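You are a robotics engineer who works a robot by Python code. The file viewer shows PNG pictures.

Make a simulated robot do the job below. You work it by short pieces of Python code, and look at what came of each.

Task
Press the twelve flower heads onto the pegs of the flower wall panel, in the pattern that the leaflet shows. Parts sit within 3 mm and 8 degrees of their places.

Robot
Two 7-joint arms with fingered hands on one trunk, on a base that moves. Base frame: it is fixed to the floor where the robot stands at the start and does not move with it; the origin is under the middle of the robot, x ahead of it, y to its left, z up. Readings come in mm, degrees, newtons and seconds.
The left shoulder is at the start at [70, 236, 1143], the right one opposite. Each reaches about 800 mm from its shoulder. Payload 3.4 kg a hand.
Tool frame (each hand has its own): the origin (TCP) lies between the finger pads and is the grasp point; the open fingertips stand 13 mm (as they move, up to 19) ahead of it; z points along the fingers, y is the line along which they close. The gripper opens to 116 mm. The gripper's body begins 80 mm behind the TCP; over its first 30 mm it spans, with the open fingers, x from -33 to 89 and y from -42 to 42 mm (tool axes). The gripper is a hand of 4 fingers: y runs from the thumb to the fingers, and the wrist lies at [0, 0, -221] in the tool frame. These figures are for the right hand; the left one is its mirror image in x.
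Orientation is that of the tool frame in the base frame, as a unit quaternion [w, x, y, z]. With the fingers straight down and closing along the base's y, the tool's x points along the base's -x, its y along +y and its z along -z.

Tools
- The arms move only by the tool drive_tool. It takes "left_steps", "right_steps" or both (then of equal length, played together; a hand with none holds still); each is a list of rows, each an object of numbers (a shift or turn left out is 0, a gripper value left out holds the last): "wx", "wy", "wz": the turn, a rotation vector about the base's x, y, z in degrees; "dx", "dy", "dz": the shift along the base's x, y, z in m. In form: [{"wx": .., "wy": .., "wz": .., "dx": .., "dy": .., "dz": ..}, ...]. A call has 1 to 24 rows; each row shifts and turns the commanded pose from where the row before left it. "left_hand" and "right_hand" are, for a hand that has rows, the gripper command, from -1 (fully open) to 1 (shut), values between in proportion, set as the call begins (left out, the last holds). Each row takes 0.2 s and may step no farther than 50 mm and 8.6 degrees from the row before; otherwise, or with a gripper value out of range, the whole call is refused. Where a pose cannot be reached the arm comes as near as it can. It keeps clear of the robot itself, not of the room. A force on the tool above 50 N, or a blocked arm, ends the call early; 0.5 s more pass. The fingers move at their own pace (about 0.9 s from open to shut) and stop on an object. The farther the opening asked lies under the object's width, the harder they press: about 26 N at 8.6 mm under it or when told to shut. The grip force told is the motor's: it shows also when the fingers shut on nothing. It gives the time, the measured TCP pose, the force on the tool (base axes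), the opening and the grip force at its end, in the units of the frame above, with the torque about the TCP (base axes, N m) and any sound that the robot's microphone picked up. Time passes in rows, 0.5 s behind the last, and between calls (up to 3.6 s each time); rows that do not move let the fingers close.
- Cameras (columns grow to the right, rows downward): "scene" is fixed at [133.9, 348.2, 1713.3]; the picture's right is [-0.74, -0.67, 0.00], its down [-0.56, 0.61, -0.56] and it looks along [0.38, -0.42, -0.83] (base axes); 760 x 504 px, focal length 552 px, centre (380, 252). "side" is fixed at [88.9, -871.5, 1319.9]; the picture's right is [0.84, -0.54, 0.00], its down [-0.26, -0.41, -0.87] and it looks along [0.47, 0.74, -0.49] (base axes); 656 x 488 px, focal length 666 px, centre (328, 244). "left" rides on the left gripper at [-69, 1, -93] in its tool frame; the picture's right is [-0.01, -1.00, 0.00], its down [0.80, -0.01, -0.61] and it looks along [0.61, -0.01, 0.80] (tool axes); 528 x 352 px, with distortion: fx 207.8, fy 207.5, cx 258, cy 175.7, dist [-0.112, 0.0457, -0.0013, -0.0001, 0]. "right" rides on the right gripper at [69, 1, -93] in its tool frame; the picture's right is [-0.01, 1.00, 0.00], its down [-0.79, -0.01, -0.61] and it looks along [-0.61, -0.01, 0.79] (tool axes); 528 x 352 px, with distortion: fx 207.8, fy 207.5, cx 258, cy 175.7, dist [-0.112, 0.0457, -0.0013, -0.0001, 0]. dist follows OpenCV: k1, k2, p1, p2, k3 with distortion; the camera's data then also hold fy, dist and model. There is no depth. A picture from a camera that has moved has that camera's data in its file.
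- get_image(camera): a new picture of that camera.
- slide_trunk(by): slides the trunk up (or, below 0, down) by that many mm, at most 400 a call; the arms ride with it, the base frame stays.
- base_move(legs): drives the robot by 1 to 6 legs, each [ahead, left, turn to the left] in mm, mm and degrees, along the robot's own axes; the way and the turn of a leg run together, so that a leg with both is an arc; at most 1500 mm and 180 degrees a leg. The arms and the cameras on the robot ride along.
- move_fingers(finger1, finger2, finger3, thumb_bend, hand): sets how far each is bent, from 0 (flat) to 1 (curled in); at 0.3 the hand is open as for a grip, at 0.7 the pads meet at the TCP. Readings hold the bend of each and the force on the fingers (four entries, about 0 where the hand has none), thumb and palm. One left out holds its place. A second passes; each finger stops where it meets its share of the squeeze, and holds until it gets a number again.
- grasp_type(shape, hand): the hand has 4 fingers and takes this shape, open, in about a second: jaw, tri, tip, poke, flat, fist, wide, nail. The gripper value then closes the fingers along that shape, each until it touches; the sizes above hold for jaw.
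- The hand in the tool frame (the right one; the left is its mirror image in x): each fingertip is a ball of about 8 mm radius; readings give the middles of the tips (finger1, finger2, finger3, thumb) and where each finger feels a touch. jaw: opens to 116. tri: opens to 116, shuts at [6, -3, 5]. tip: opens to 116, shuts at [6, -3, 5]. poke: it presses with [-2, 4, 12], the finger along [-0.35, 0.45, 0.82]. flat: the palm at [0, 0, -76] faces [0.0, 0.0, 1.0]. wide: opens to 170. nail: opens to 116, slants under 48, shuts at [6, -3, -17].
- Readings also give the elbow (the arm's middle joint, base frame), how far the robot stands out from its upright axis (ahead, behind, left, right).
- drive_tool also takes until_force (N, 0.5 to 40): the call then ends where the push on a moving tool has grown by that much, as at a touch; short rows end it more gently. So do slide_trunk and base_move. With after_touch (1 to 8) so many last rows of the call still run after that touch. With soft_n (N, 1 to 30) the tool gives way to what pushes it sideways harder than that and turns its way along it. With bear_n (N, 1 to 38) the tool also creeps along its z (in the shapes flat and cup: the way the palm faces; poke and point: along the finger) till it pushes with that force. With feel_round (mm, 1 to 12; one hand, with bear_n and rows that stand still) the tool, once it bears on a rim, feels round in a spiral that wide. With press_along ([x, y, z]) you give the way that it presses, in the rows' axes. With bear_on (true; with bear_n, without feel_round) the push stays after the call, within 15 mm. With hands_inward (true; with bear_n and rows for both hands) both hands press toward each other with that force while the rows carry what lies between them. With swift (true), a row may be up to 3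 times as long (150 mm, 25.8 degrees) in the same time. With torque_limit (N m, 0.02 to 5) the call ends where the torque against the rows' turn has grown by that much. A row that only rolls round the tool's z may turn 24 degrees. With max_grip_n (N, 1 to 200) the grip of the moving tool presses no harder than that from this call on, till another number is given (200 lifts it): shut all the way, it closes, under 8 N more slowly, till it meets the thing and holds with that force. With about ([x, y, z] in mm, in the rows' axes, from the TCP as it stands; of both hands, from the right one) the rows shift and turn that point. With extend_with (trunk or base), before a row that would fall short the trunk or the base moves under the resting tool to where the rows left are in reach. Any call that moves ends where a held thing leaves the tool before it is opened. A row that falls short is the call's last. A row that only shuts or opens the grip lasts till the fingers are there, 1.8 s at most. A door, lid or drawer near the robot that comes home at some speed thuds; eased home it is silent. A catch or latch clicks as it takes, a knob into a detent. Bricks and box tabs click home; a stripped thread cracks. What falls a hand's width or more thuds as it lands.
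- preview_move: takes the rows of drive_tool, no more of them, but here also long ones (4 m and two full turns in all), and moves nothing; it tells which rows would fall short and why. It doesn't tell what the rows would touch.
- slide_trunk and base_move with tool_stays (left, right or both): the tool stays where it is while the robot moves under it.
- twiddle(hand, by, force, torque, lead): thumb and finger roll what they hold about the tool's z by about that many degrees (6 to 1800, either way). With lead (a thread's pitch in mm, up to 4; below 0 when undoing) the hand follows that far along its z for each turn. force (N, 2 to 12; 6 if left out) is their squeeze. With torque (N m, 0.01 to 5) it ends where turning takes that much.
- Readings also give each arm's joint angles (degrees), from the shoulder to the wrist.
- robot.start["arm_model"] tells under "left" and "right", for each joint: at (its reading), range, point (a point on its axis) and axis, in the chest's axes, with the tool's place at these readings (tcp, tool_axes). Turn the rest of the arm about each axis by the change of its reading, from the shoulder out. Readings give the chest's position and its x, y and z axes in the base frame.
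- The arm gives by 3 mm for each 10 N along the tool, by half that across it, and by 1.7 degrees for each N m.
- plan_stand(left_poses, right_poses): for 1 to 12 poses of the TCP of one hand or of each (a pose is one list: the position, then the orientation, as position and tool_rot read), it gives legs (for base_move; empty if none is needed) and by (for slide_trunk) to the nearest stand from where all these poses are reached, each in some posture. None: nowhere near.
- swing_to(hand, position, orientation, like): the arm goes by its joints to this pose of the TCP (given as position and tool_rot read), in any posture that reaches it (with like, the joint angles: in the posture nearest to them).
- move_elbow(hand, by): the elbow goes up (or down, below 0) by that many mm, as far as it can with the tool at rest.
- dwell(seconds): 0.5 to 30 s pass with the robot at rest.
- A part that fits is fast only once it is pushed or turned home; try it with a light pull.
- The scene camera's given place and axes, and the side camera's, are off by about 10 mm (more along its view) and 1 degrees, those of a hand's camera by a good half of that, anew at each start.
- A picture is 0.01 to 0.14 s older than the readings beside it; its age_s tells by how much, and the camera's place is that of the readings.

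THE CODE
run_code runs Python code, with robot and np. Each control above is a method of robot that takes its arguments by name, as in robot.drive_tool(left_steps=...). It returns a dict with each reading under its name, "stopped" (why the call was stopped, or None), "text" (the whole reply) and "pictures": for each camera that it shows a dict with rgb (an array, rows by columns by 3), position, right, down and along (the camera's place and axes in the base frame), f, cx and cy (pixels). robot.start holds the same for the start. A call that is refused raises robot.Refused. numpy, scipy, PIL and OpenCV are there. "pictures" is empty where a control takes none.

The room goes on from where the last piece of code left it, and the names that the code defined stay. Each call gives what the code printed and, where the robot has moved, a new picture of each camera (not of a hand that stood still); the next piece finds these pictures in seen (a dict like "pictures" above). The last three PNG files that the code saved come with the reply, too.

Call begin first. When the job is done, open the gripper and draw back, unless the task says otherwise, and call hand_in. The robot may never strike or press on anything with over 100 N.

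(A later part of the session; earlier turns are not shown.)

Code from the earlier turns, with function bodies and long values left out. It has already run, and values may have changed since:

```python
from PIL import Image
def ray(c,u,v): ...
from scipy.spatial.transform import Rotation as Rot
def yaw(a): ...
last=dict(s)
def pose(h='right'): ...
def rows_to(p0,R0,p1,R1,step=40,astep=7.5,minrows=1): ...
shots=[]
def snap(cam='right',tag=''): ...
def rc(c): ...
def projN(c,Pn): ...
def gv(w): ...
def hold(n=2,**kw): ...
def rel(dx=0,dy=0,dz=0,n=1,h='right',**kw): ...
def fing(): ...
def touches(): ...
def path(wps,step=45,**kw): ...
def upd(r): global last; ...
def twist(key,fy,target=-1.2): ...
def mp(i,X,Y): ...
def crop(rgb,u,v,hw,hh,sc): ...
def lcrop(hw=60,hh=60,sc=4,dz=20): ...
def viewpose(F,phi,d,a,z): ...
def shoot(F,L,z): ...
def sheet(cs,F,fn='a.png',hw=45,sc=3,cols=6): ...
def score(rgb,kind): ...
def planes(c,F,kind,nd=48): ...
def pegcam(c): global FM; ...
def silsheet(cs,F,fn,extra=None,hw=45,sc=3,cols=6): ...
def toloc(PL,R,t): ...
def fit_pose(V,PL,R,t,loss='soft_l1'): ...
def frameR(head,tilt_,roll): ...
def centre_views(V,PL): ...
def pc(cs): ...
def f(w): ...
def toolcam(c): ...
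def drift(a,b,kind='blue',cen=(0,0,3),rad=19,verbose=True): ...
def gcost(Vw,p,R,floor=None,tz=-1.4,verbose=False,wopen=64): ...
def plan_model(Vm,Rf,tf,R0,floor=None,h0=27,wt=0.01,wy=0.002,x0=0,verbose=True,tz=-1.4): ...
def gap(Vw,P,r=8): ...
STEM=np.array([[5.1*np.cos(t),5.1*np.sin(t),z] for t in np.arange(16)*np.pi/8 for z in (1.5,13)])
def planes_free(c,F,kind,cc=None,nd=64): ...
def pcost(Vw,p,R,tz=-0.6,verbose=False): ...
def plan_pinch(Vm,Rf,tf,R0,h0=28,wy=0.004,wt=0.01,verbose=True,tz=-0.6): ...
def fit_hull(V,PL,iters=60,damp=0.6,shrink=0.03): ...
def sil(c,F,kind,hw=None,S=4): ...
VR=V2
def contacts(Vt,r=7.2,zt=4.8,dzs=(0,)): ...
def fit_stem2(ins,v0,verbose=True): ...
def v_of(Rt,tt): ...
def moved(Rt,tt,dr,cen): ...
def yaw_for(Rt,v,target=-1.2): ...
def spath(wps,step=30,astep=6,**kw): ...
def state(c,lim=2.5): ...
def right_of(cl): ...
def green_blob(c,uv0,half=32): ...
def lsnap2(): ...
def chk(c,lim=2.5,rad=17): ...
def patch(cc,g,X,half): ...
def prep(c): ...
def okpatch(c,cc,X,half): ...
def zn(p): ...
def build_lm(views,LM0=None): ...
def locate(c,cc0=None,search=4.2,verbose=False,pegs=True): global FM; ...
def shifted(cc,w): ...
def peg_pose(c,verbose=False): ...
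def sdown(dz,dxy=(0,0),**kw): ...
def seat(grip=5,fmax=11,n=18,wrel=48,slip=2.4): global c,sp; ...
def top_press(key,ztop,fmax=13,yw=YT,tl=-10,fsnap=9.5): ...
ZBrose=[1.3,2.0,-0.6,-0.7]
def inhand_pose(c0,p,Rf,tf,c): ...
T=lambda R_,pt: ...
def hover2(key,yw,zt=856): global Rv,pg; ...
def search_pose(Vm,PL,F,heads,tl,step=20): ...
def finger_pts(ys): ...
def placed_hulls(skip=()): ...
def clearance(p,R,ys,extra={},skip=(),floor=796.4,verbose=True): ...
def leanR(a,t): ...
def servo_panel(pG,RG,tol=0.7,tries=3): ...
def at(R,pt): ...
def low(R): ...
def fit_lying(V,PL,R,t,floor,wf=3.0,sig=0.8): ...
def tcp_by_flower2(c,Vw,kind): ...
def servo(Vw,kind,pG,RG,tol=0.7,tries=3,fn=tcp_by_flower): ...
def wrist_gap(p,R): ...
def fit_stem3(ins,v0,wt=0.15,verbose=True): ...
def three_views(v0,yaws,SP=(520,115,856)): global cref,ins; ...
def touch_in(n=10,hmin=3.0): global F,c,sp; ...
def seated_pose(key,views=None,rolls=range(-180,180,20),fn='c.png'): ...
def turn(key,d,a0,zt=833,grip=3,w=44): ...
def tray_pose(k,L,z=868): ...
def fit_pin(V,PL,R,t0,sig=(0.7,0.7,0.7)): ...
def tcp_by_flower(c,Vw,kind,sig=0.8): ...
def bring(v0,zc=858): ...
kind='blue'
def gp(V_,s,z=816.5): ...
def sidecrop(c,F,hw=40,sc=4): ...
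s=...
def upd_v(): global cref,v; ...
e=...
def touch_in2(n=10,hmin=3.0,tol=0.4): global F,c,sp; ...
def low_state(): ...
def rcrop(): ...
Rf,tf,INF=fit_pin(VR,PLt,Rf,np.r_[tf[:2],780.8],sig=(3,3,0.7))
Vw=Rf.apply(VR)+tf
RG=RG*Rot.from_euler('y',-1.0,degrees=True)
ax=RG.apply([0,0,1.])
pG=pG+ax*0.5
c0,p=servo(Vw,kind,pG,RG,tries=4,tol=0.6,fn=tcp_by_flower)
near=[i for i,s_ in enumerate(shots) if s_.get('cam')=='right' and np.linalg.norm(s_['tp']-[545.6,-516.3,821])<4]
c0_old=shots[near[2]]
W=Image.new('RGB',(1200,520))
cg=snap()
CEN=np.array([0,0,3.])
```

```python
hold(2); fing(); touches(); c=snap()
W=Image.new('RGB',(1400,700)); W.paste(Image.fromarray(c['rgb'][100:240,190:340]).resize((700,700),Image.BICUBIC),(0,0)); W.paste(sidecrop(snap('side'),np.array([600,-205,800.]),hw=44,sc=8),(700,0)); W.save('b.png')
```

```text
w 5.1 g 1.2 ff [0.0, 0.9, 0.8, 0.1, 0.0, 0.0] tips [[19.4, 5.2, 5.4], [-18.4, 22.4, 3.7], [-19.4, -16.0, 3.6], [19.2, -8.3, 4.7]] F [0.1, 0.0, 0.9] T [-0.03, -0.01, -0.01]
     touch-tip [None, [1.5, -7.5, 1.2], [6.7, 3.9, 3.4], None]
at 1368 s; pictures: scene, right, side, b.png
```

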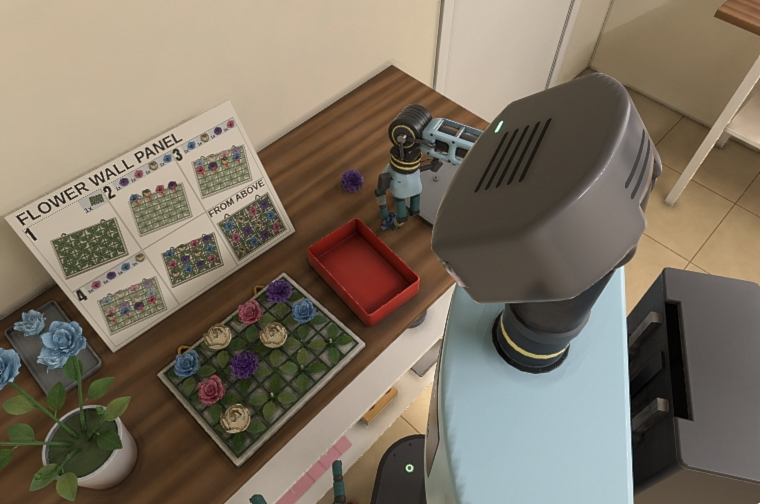

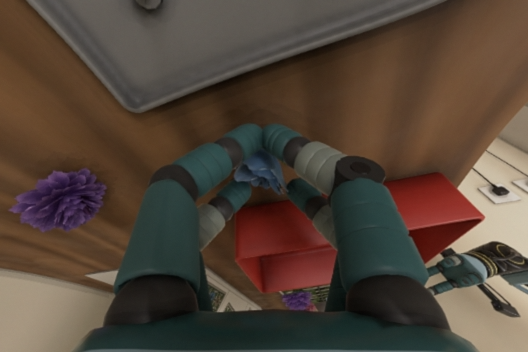

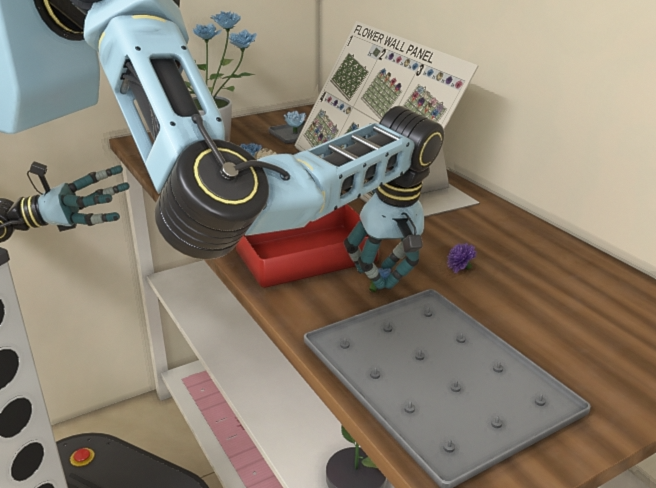

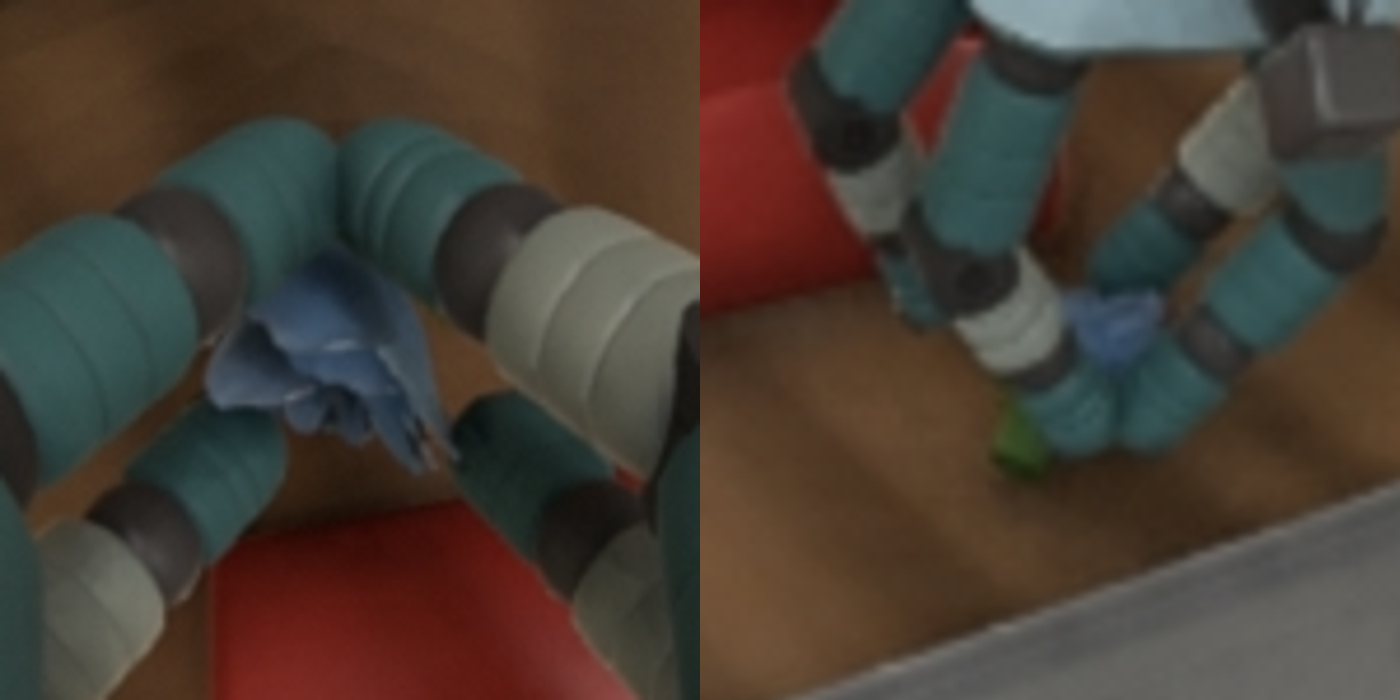

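```python
hold(4,right_hand=gv(66),max_grip_n=5); rel(0,-3,55,n=4); hold(2,right_hand=-1)
```

```text
at 1372 s; pictures: scene, right, side
```

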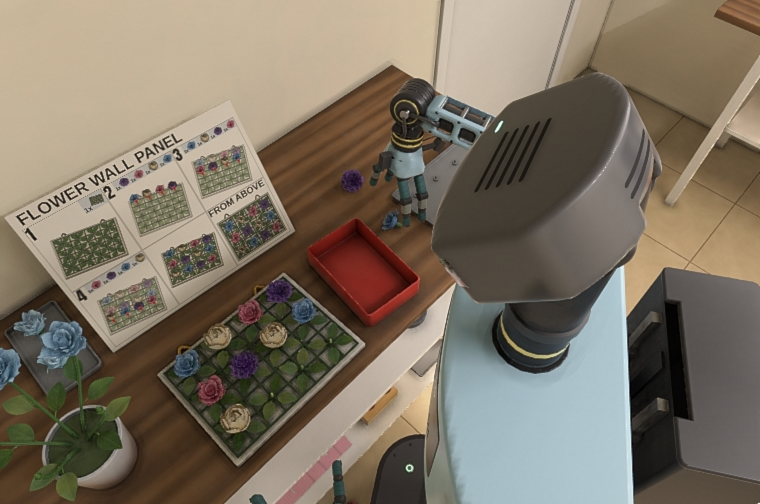

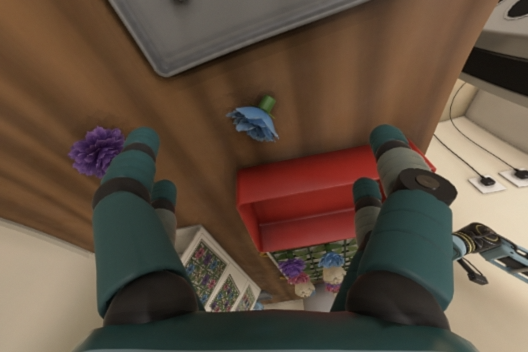

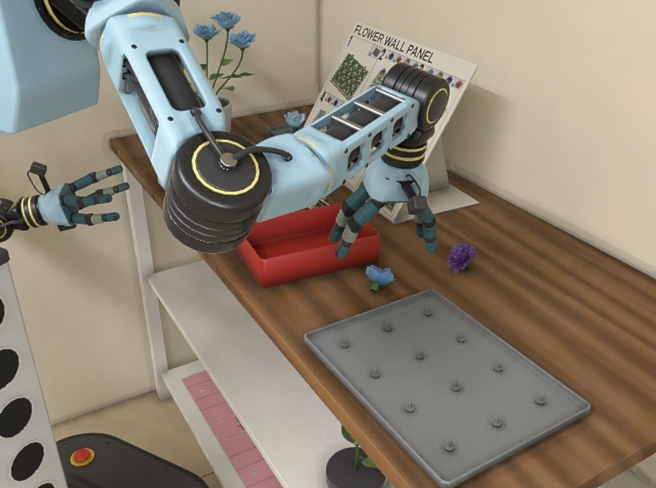

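```python
FT=np.array([607,-194,800.])
tv=shoot(FT,[(50,50,60),(89,110,89),(140,90,130),(170,40,150),(20,100,40)],872)
PLt=[planes_free(c,FT,kind) for c in tv]
Rf,tf,_=search_pose(VR,PLt,FT,[50],58)
Rf,tf=fit_lying(VR,PLt,Rf,tf,780.8)
silsheet(tv,FT,'a.png',[(Rf.apply(VR)+tf,(255,0,0)),(Rf.apply(STEM)+tf,(255,255,255))],sc=4,cols=5); print(last['right_joint angles'])
```

```text
[(1.51, [30.0, 62.0, -88.0]), (1.64, [26.0, 59.0, 36.0]), (1.79, [15.0, 65.0, -131.0]), (1.85, [30.0, 49.0, 95.0])]
rms 0.99 view offs [[1.5, -0.1, -1.5], [-0.1, 2.9, -2.5], [-1.4, 1.3, -0.3], [-0.5, -0.5, 0.1], [4.4, -0.8, -5.7]] floor [-8.  -4.6] [ 29.8  60.7 -84.7] [ 583.3 -216.7  779.9]
[-43.5, 38.2, 41.3, 131.7, -126.0, 102.3, 81.7]
at 1382 s; pictures: scene, right, side, a.png
```

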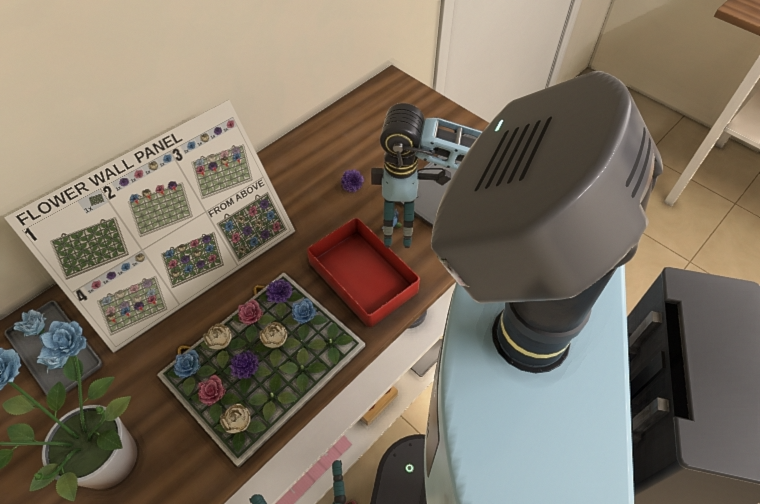

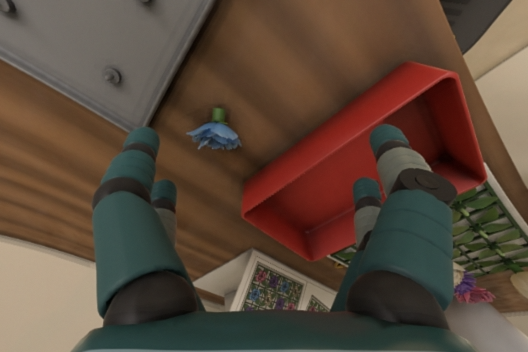

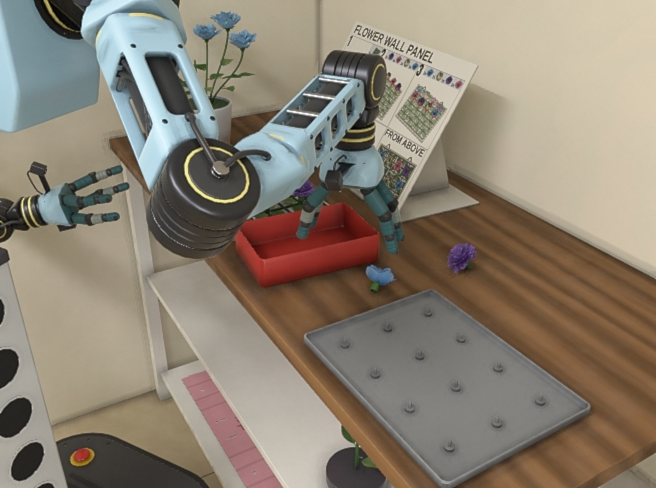

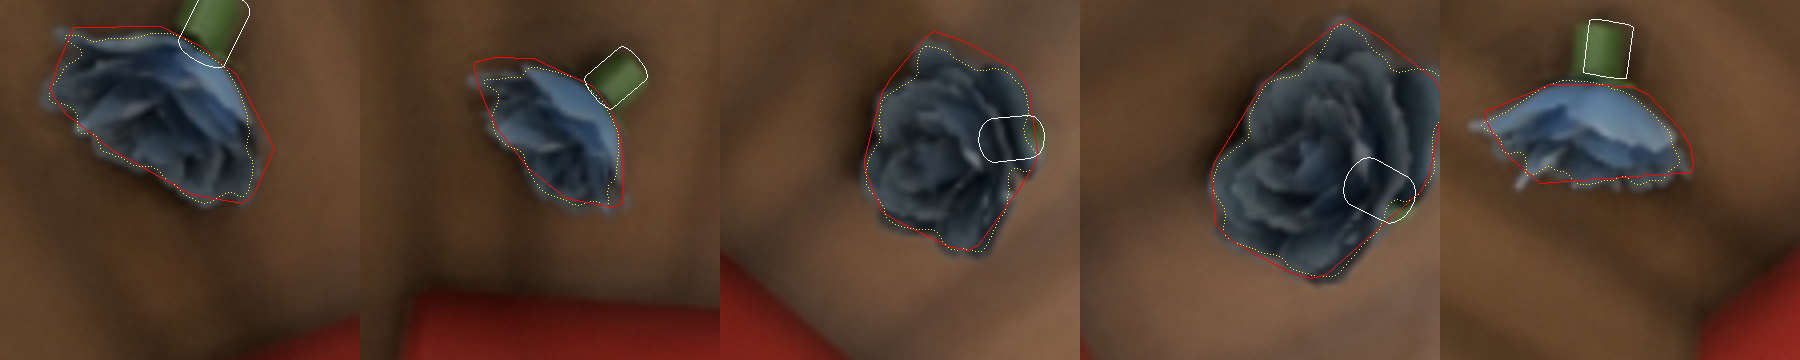

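```python
_score_old=score
def score(rgb,kind):
    r,g,b=[rgb[...,i].astype(float)+4 for i in range(3)]
    if kind=='nb': return (g/r-0.93)*3
    return _score_old(rgb,kind)
VRS=np.r_[VR,STEM]
FT=np.array([600,-205,797.])
PLt=[planes_free(c,FT,'nb') for c in tv]
Rf,tf,_=search_pose(VRS,PLt,FT,[30],58)
Rf,tf=fit_lying(VRS,PLt,Rf,tf,780.8,wf=1.0)
silsheet(tv,FT,'a.png',[(Rf.apply(VR)+tf,(255,0,0)),(Rf.apply(STEM)+tf,(255,255,255))],hw=50,sc=4,cols=3); print((Rf.apply(VR)+tf)[:,2].min(),(Rf.apply(STEM)+tf)[:,2].min())
```

```text
[(0.92, [30.0, 59.0, -84.0]), (1.46, [24.0, 60.0, -118.0]), (1.55, [27.0, 47.0, 98.0]), (1.57, [26.0, 57.0, 31.0])]
rms 0.71 view offs [[0.1, -0.9, 0.0], [-0.4, 0.7, -0.4], [-0.1, 0.7, -0.1], [0.1, 0.1, 0.3], [0.2, -1.1, -0.9]] floor [-3.8 -1.5] [ 30.6  58.6 -83.2] [ 584.4 -217.2  782.8]
777.0348978116469 779.3028943471663
at 1382 s; pictures: a.png
```

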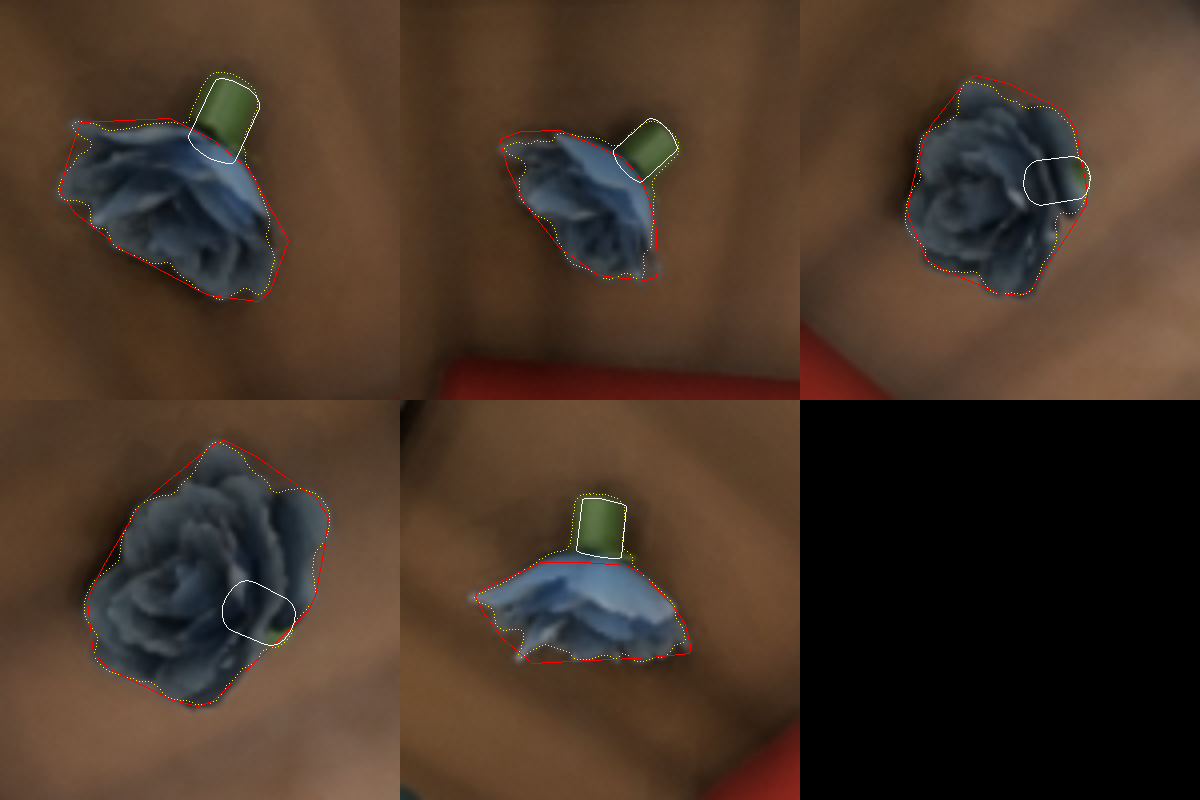

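```python
def tri_(obs):
    A=np.zeros((3,3)); b=np.zeros(3)
    for cc,uv in obs:
        o,d=ray(cc,*uv); d=d/np.linalg.norm(d); M=np.eye(3)-np.outer(d,d); A+=M; b+=M@o
    return np.linalg.solve(A,b)
def onz(cc,uv,z):
    o,d=ray(cc,*uv); return o+d*(z-o[2])/d[2]
from PIL import ImageDraw
W=Image.new('RGB',(1584,1056))
for i,c in enumerate([tv[0],tv[1],tv[2],tv[4]]):
    cc=rc(c); im=Image.fromarray(c['rgb']).resize((792,528),Image.BICUBIC); D=ImageDraw.Draw(im)
    for yy in (-150,-140,-130):
        Pl=np.array([[x,yy,825] for x in range(540,660,10)],float); uu,vv=projN(cc,Pl); D.line([(a*1.5,b*1.5) for a,b in zip(uu,vv)],fill=(255,255,0) if yy==-140 else (0,255,255))
    for xx in (640,650):
        Pl=np.array([[xx,y,825] for y in range(-150,-60,10)],float); uu,vv=projN(cc,Pl); D.line([(a*1.5,b*1.5) for a,b in zip(uu,vv)],fill=(255,255,0) if xx==650 else (0,255,255))
    W.paste(im,(792*(i%2),528*(i//2)))
W.save('a.png')
sd=snap('side'); sc_=snap('scene')
print(onz(sd,(395,220),781),onz(sd,(478,202),781),onz(sc_,(295,232),781), tri_([(sd,(478,66)),(sc_,(231,100))]))
```

```text
[756.4 -44.8 781. ] [933.3 -69.3 781. ] [724. -37. 781.] [ 887.7  -66.9 1032.3]
at 1382 s; pictures: a.png
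```

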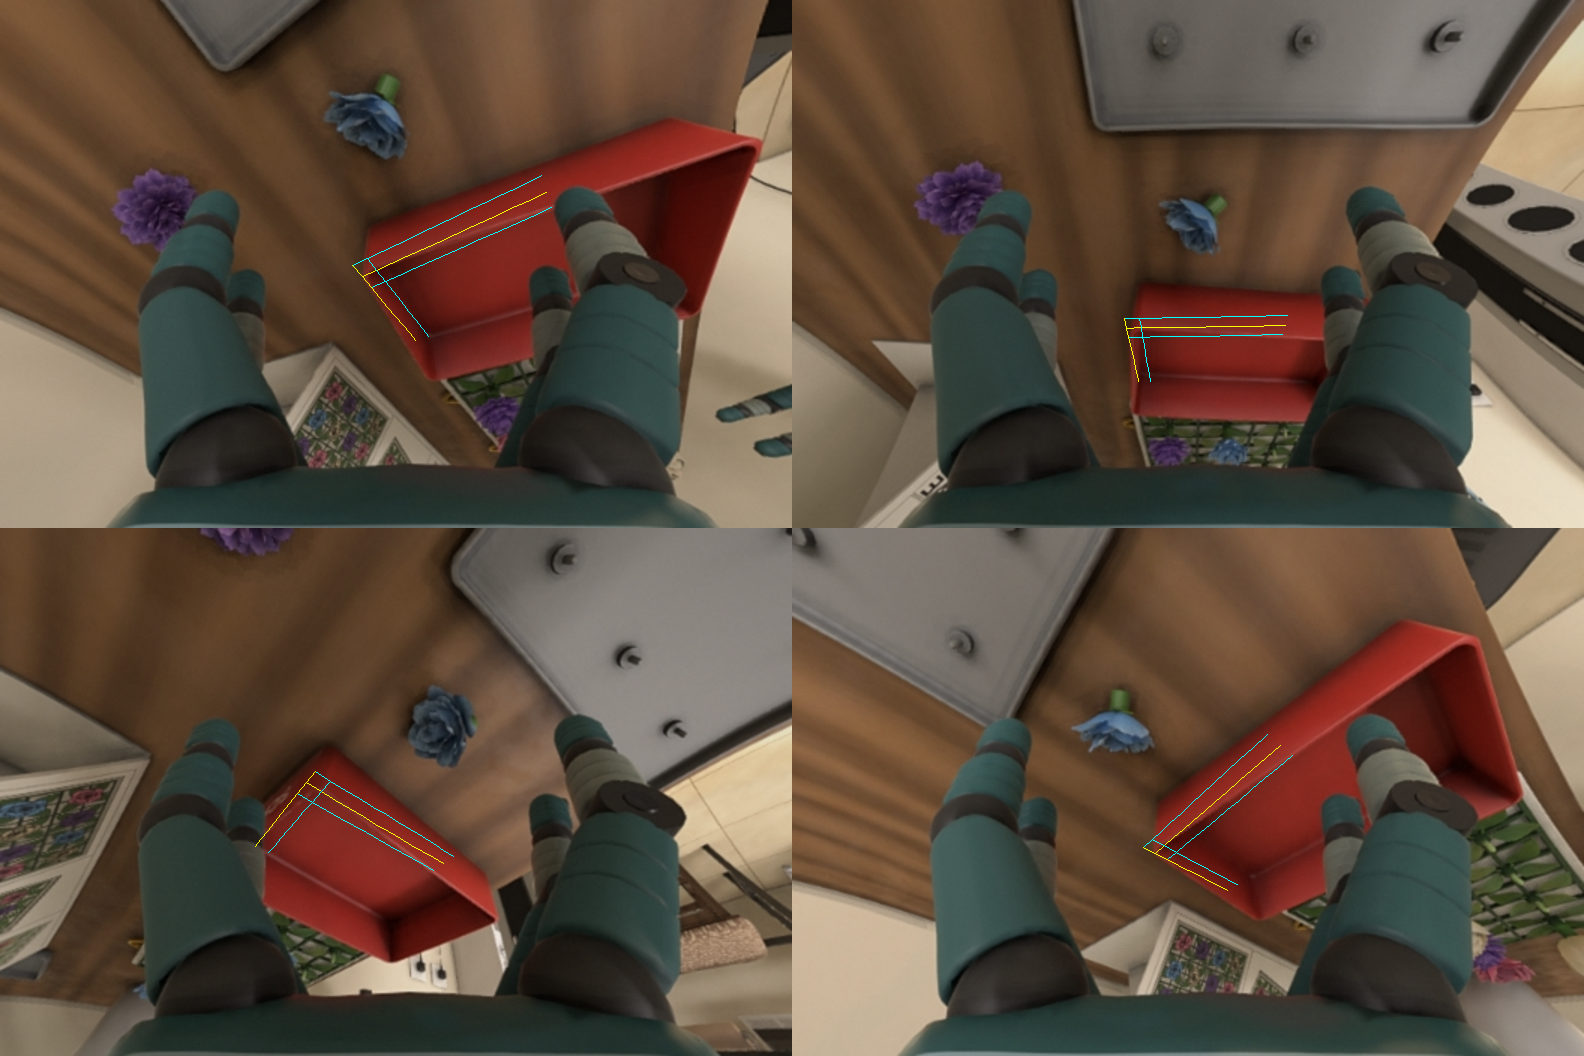

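```python
BOXV=np.array([[x,y,z] for x in (450,650) for y in (-138,0) for z in (781,828)],float)
Vw=Rf.apply(VR)+tf; ZB=ZBrose
def boxgap(p,R,y=36):
    P_,r_=finger_pts([y]*4); Pw=R.apply(P_)+p
    body=R.apply([[x,yy,z] for x in (-33,33) for yy in (-42,0,42) for z in (-80,-110,-140)])+p
    d=np.maximum(np.maximum(BOXV.min(0)-Pw,Pw-BOXV.max(0)),0); db=np.maximum(np.maximum(BOXV.min(0)-body,body-BOXV.max(0)),0)
    return round(float((np.linalg.norm(d,axis=1)-r_).min()),1),round(float(np.linalg.norm(db,axis=1).min()),1),round(float((Pw[:,2]-r_).min()),1)
plans={}
for tl in (35,45):
    for dy in (-15,0,15):
        pG,RG,cost=plan_pinch(VR,Rf,tf,leanR(30.6,tl)*Rot.from_euler('z',dy,degrees=True),h0=28,tz=-0.4); plans[tl,dy]=(pG,RG,cost)
        ax=RG.apply([0,0,1.]); p,R=pose()
        t_=robot.preview_move(right_steps=rows_to(p,R,pG+[0,0,60],RG,100,30)+rows_to(pG+[0,0,60],RG,pG,RG,100,30))['text'].split('\n')[0][:230]
        print('>>',tl,dy,round(cost,1),boxgap(pG,RG),boxgap(pG-ax*25+[0,0,8],RG),t_)
```

```text
y [ 29.9 -30. ] touch [[-0.4, -7.2, -0.4], [-0.7, 7.1, -0.4]] z-2/+2 [0.1 1.4] [-1.  -2.2] x-/+ [-0.4 -0.8] [-0.4 -0.1] xmax 7.3 cost 3.7
   w [-4.  -0.4 -0.2  2.4 -2.2] stem in tool [-6.   1.3 31.6] [0.4 0.  0.9] tips z [803. 791.]
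>> 35 -15 4.0 (7.7, 36.4, 782.6) (19.3, 64.2, 810.8) every row is in reach
y [ 29.9 -29.9] touch [[-1.1, -7.1, -0.3], [-0.3, 7.2, -0.3]] z-2/+2 [0.2 1.4] [-1.2 -2.1] x-/+ [-1.1 -0.6] [-1.1 -0. ] xmax 4.9 cost 5.1
   w [-2.4  0.2 -0.  -2.  -2.1] stem in tool [-7.1 -0.2 31.3] [ 0.4 -0.   0.9] tips z [801. 794.]
>> 35 0 5.3 (4.8, 35.6, 785.9) (17.3, 63.6, 814.3) every row is in reach
y [ 30.6 -30.9] touch [[-0.7, -7.1, -0.2], [1.0, 7.1, -0.2]] z-2/+2 [1.1 1.4] [-1.8 -2. ] x-/+ [-1.1  0.8] [0.1 1.3] xmax 7.5 cost 6.7
   w [-6.5  2.1  0.3 -3.6 -1.2] stem in tool [-2.8 -3.3 30.8] [ 0.4 -0.1  0.9] tips z [793. 797.]
>> 35 15 7.0 (-7.0, 27.3, 785.2) (6.9, 56.6, 813.8) every row is in reach
y [ 29.7 -29.7] touch [[-0.4, -7.2, -0.4], [-0.8, 7.1, -0.3]] z-2/+2 [0.1 1.4] [-1.  -2.2] x-/+ [-0.4 -1.1] [-0.4 -0.5] xmax 4.1 cost 4.2
   w [-0.3 -0.3 -0.5  2.3 -1.6] stem in tool [-14.3   0.8  33. ] [ 0.2 -0.   1. ] tips z [805. 793.]
>> 45 -15 4.4 (4.4, 27.3, 784.8) (16.3, 53.5, 810.2) every row is in reach
y [ 30.  -30.1] touch [[-0.9, -7.1, -0.6], [-0.1, 7.2, -0.3]] z-2/+2 [0.3 1.4] [-1.5 -2.1] x-/+ [-1.1 -0.4] [-0.7  0.1] xmax 6.8 cost 4.8
   w [-3.6  0.3 -0.6 -2.5 -1.5] stem in tool [-10.6  -0.1  33.1] [ 0.2 -0.   1. ] tips z [801. 793.]
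>> 45 0 5.0 (-2.1, 23.2, 785.0) (10.5, 50.5, 810.7) every row is in reach
y [ 29.6 -29.6] touch [[-1.1, -7.1, -0.5], [-0.4, 7.2, -0.3]] z-2/+2 [0.  1.5] [-1.2 -2.2] x-/+ [-1.1 -0.6] [-1.1 -0.2] xmax 2.5 cost 5.4
   w [ 0.6  0.  -0.2 -9.7 -1.5] stem in tool [-14.4   0.1  32.6] [ 0.2 -0.   1. ] tips z [803. 796.]
>> 45 15 7.0 (1.1, 26.3, 788.0) (13.8, 53.1, 813.9) every row is in reach
at 1382 s; pictures: scene, side
```

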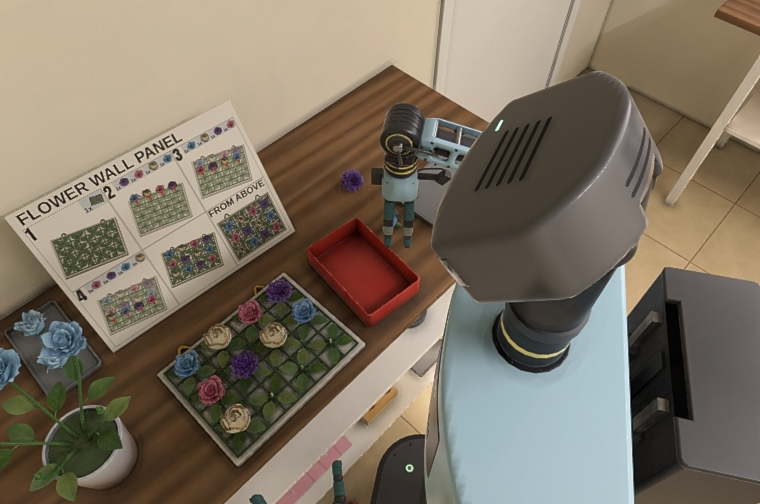

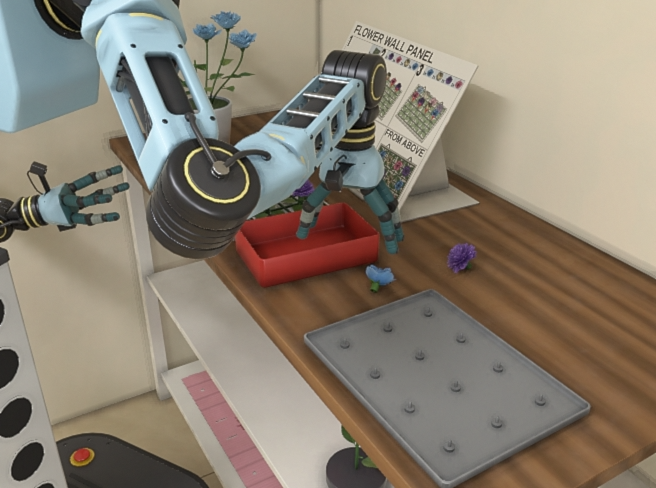

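```python
def score(rgb,kind):
    r,g,b=[rgb[...,i].astype(float)+4 for i in range(3)]
    if kind=='nb': return (g/r-0.93)*3
    if kind=='blueT': return np.minimum((b/r-0.85)*2,(b/g-0.88)*4)
    return _score_old(rgb,kind)
pG,RG,_=plans[45,-15]; ax=RG.apply([0,0,1.])
path([(pG+[0,-10,75],RG)],step=25,right_hand=gv(58),max_grip_n=5); print(last['right_joint angles'],last['right_elbow'])
path([(pG-ax*22+[0,0,14],RG)],step=15); hold(2,max_grip_n=1.3); fing()
c=snap(); p,s,e=tcp_by_flower(c,Vw,'blueT'); print(p-pose()[0],s,e)
silsheet([c],Vw.mean(0),'a.png',[(Vw,(255,0,0)),(Rf.apply(STEM)+tf,(255,255,255))],hw=70,sc=6,cols=1)
```

```text
[-59.2, 114.5, 14.8, 85.1, -63.8, 92.3, 81.2] [535.7, -252.2, 1243.7]
0.0, 0.0, 0.1, 0.0, 0.1, 0.0]
right_fingertips: [[19.4, 37.0, 5.9], [-19.0, 37.2, 5.2], [-18.7, -36.6, 4.9], [19.3, -37.6, 5.1]]
right_joint angles: [-66.2, 129.8, 4.6, 79.4, -46.4, 80.0, 73.3]
right_elbow: [566.9, -195.2, 1253.2]
right hand out of reach, approached as far as the arm can: row 3 (row 3: joint 1 at its end (1 is at the shoulder); short by 3.0 mm and 0.0 degrees)
right joints allow a turn about the tool's z of: [100.0, -240.0]
trunk travel left (down, up): [-715.0, 225.0]
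robot x, y, heading: [125.7, 73.4, 30.2]
stands out: [482.0, 263.0, 481.0, 556.0]
chest position: [133.8, 70.6, 1209.1]
chest axes: [[0.8646, 0.5024, -0.0016], [-0.5024, 0.8646, 0.0006], [0.0017, 0.0003, 1.0]]
Traceback (most recent call last):
  File "code222", line 8, in <module>
    path([(pG-ax*22+[0,0,14],RG)],step=15); hold(2,max_grip_n=1.3); fing()
    ~~~~^^^^^^^^^^^^^^^^^^^^^^^^^^^^^^^^^^
  File "code73", line 24, in path
    if np.linalg.norm(pose()[0]-p)>8: print(last['text'][-700:]); raise RuntimeError('short')
                                                                  ^^^^^^^^^^^^^^^^^^^^^^^^^^^
RuntimeError: short
at 1385 s; pictures: scene, right, side
```

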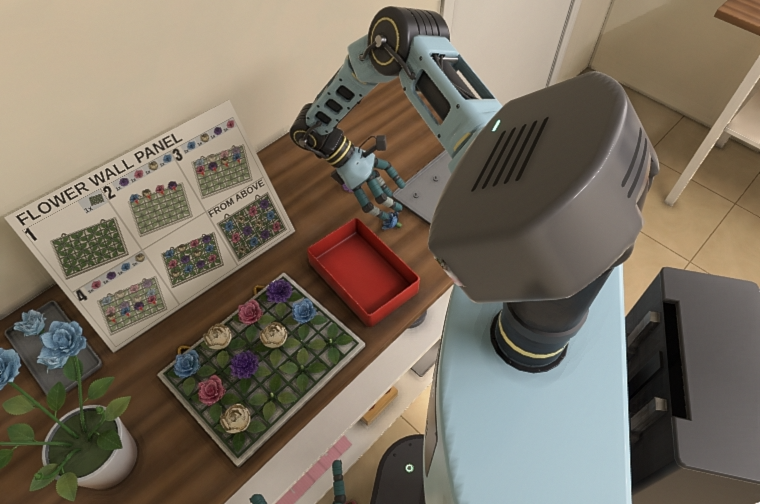

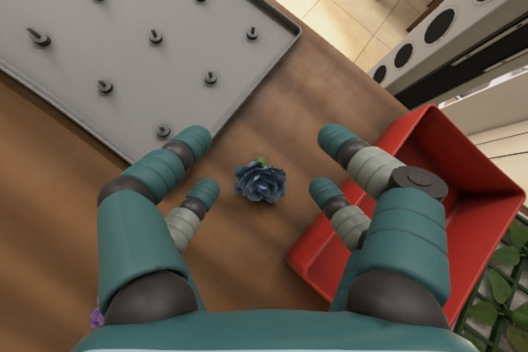

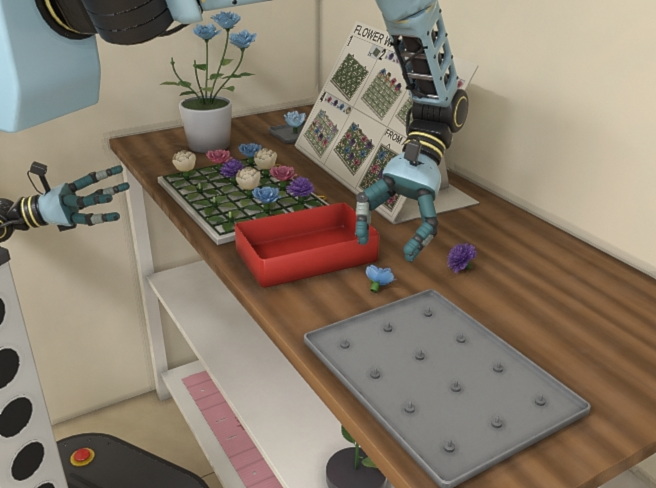

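```python
upd(robot.slide_trunk(by=-110,tool_stays='both')); print(last['stopped'],last['chest position'],last['right_joint angles'],last['right_elbow'])
p,R=pose(); hov=pG-ax*22+[0,0,14]
t_=robot.preview_move(right_steps=rows_to(p,R,hov,RG,15,8)+rows_to(hov,RG,pG+[0,0,-4],RG,8,8))['text'].split('\n')[0][:330]; print(t_)
if 'every row' in t_:
    path([(hov,RG)],step=15); hold(2,max_grip_n=1.3); fing(); print(last['right_joint angles'])
    c=snap(); p,s,e=tcp_by_flower(c,Vw,'blueT'); print(p-pose()[0],s,e)
    silsheet([c],Vw.mean(0),'a.png',[(Vw,(255,0,0)),(Rf.apply(STEM)+tf,(255,255,255))],hw=70,sc=6,cols=1)
```

```text
None [131.7, 71.4, 1100.0] [-39.2, 129.5, -6.9, 90.3, -48.1, 91.0, 75.0] [531.3, -216.9, 1213.5]
every row is in reach
w 57.5 g 0.1 ff [0.1, 0.0, 0.0, 0.1, 0.0, 0.1] tips [[19.4, 37.0, 5.9], [-19.0, 37.2, 5.2], [-18.7, -36.6, 4.9], [19.3, -37.6, 5.1]] F [-0.6, 0.1, 1.3] T [-0.03, 0.01, -0.01]
[-44.6, 129.9, -3.9, 87.9, -47.6, 89.7, 75.3]
[0.5 0.3 0.2] [-0.1  0.1  0.1  0. ] 0.3298088058613515
at 1389 s; pictures: scene, right, side, a.png
```

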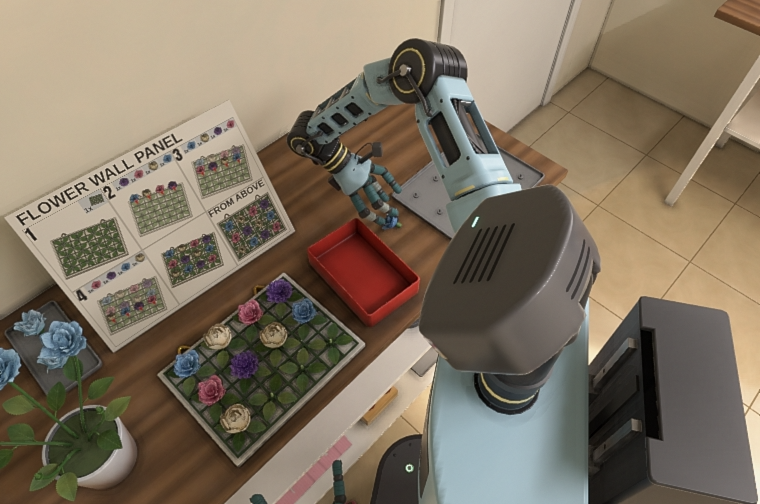

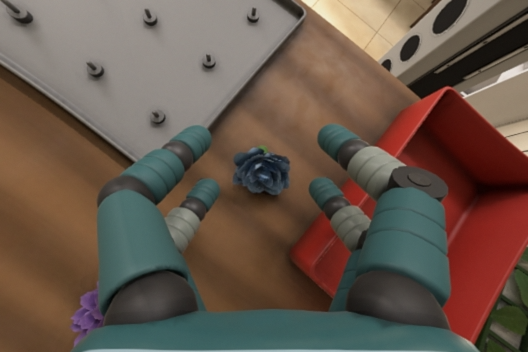

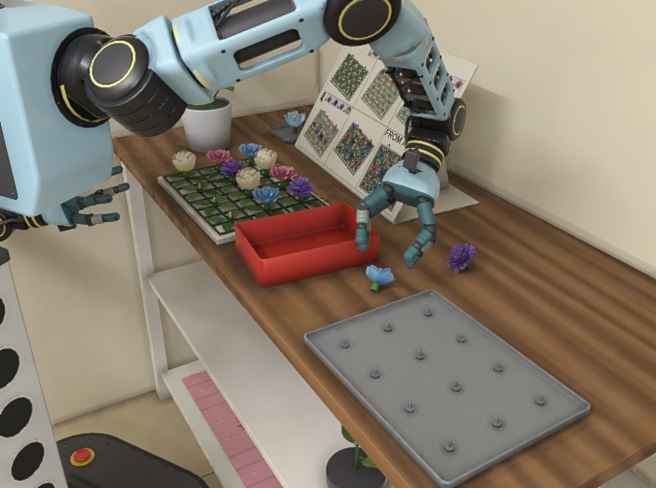

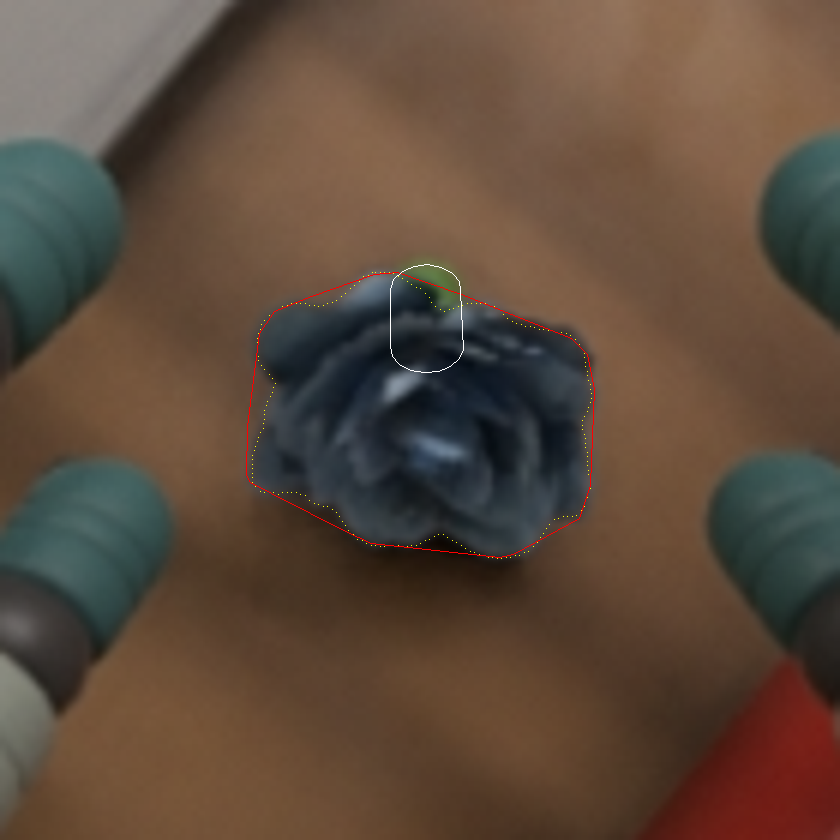

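```python
c0,p=servo(Vw,'blueT',pG,RG,tries=4,tol=0.6,fn=tcp_by_flower); pcur=p.copy(); fing(); touches()
silsheet([c0],Vw.mean(0),'a.png',[(Vw,(255,0,0)),(Rf.apply(STEM)+tf,(255,255,255))],hw=70,sc=5,cols=1)
hold(1,right_hand=1,max_grip_n=1.3); hold(2); hold(2); fing(); touches(); hold(1); touches(); cg=snap(); CEN=np.array([-19,0,3.])
drift(c0,cg,cen=CEN,rad=17)
```

```text
err [-14.4  -8.  -27.8] corr [-0.1  0.1  0.   0. ] fit 0.33 rot [-0.1 -0.2  0. ]
  err [ 0.3  1.3 -1. ] corr [ 0.2  0.1 -0.   0.2] fit 0.33 rot [-0.2 -0.1  0. ]
  err [-0.9 -0.  -1.3] corr [ 0.1  0.1 -0.   0.4] fit 0.33 rot [-0.3 -0.1  0.1]
  err [-0.5 -0.4  0.8] corr [-0.7 -0.4  0.   0.3] fit 0.32 rot [-0.3 -0.1  0.1]
  err [ 0.2 -0.7 -0.1] corr [ 0.5  0.2 -0.   0.3] fit 0.32 rot [-0.1 -0.2  0.1]
w 57.5 g 0.0 ff [0.0, 0.1, 0.0, 0.1, 0.1, 0.1] tips [[19.4, 37.0, 5.9], [-19.0, 37.2, 5.2], [-18.7, -36.6, 4.9], [19.3, -37.6, 5.1]] F [0.1, 0.0, -0.2] T [-0.01, -0.01, -0.01]
w 11.9 g 1.4 ff [0.1, 1.0, 0.9, 0.1, 0.1, 0.1] tips [[18.7, 7.8, 3.8], [-19.2, 28.0, 4.7], [-20.0, -28.6, 5.1], [19.5, -6.3, 5.6]] F [0.1, 0.1, 0.1] T [0.0, 0.01, 0.0]
     touch-tip [None, [0.9, -7.5, -0.1], [1.6, 4.1, -4.4], None]
     touch-tip [None, [0.4, -7.3, 0.0], [0.9, 4.3, -4.3], None]
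  drift mm [-0.4 -1.1 -0.6] deg [ 1.7  0.  -0. ] res 0.1
at 1399 s; pictures: scene, right, side, a.png
```

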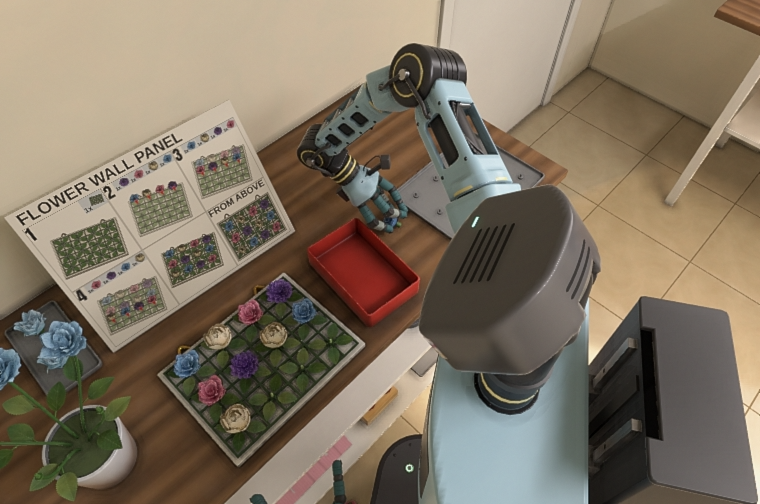

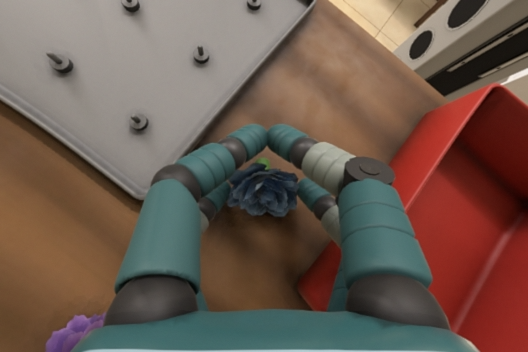

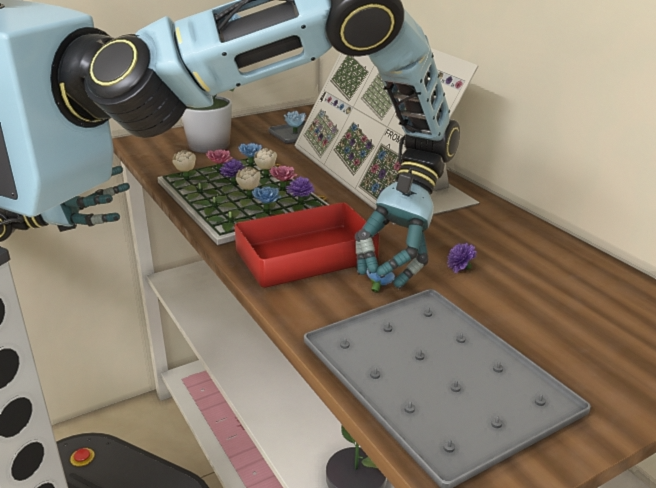

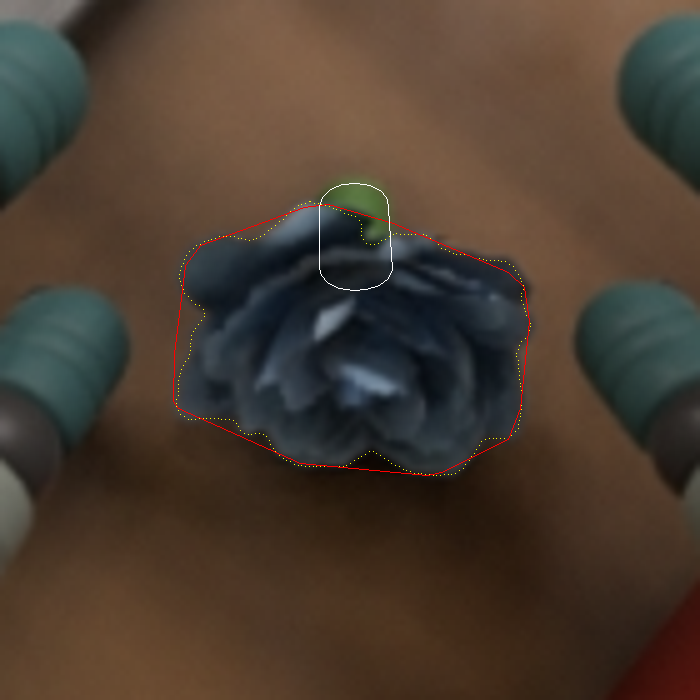

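```python
hold(3,right_hand=gv(52),max_grip_n=5); hold(1,max_grip_n=1.3)
c=snap(); dr=drift(c0,c,cen=CEN,rad=17)
piv=np.array([-19,28,4.8]); RG2=RG*Rot.from_euler('x',4,degrees=True); pG2=pG+RG.apply(piv)-RG2.apply(piv)-ax*0.3+RG.apply([0,-0.7,0]); print(boxgap(pG2,RG2,34))
p,R=pose(); path([(p+(pG2-pcur),RG2)],step=5)
c0,p=servo(Vw,'blueT',pG2,RG2,tries=2,tol=0.7,fn=tcp_by_flower); pcur=p.copy(); fing()
hold(1,right_hand=1,max_grip_n=1.3); hold(2); hold(2); fing(); touches(); hold(1); touches(); cg=snap()
drift(c0,cg,cen=CEN,rad=17)
```

```text
drift mm [-0.3 -0.9 -1.2] deg [ 0.8  0.5 -0.2] res 0.07
(3.5, 27.6, 788.3)
  err [ 1.9  0.4 -0.1] corr [-1.5  0.6  0.   0.4] fit 0.34 rot [ 0.1 -0.1  0. ]
  err [ 0.   0.2 -0.8] corr [-1.4  0.6  0.1  0.3] fit 0.32 rot [ 0.2  0.  -0. ]
  err [ 0.3 -0.2  1.2] corr [-0.4  0.9  0.1  0.3] fit 0.34 rot [ 0.2  0.  -0. ]
w 52.3 g 0.0 ff [0.1, 0.0, 0.0, 0.0, 0.0, 0.1] tips [[18.3, 33.6, 4.7], [-18.9, 34.0, 5.4], [-19.3, -32.8, 5.6], [18.8, -33.5, 4.9]] F [0.7, 0.4, -0.5] T [0.0, -0.01, -0.01]
w 13.6 g 1.1 ff [0.0, 1.4, 1.4, 0.0, 0.0, 0.0] tips [[19.4, 8.2, 5.2], [-18.7, 30.4, 4.5], [-19.1, -29.1, 3.6], [19.3, -6.1, 3.6]] F [1.1, 0.7, 0.3] T [0.02, 0.02, 0.01]
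     touch-tip [None, [0.3, -7.8, 0.1], [-0.2, 6.4, 0.1], None]
     touch-tip [None, [0.0, -7.1, 0.1], [0.4, 6.9, 0.6], None]
  drift mm [ 0.  -0.5 -0.5] deg [-0.  -0.1 -0.2] res 0.08
at 1411 s; pictures: scene, right, side
```

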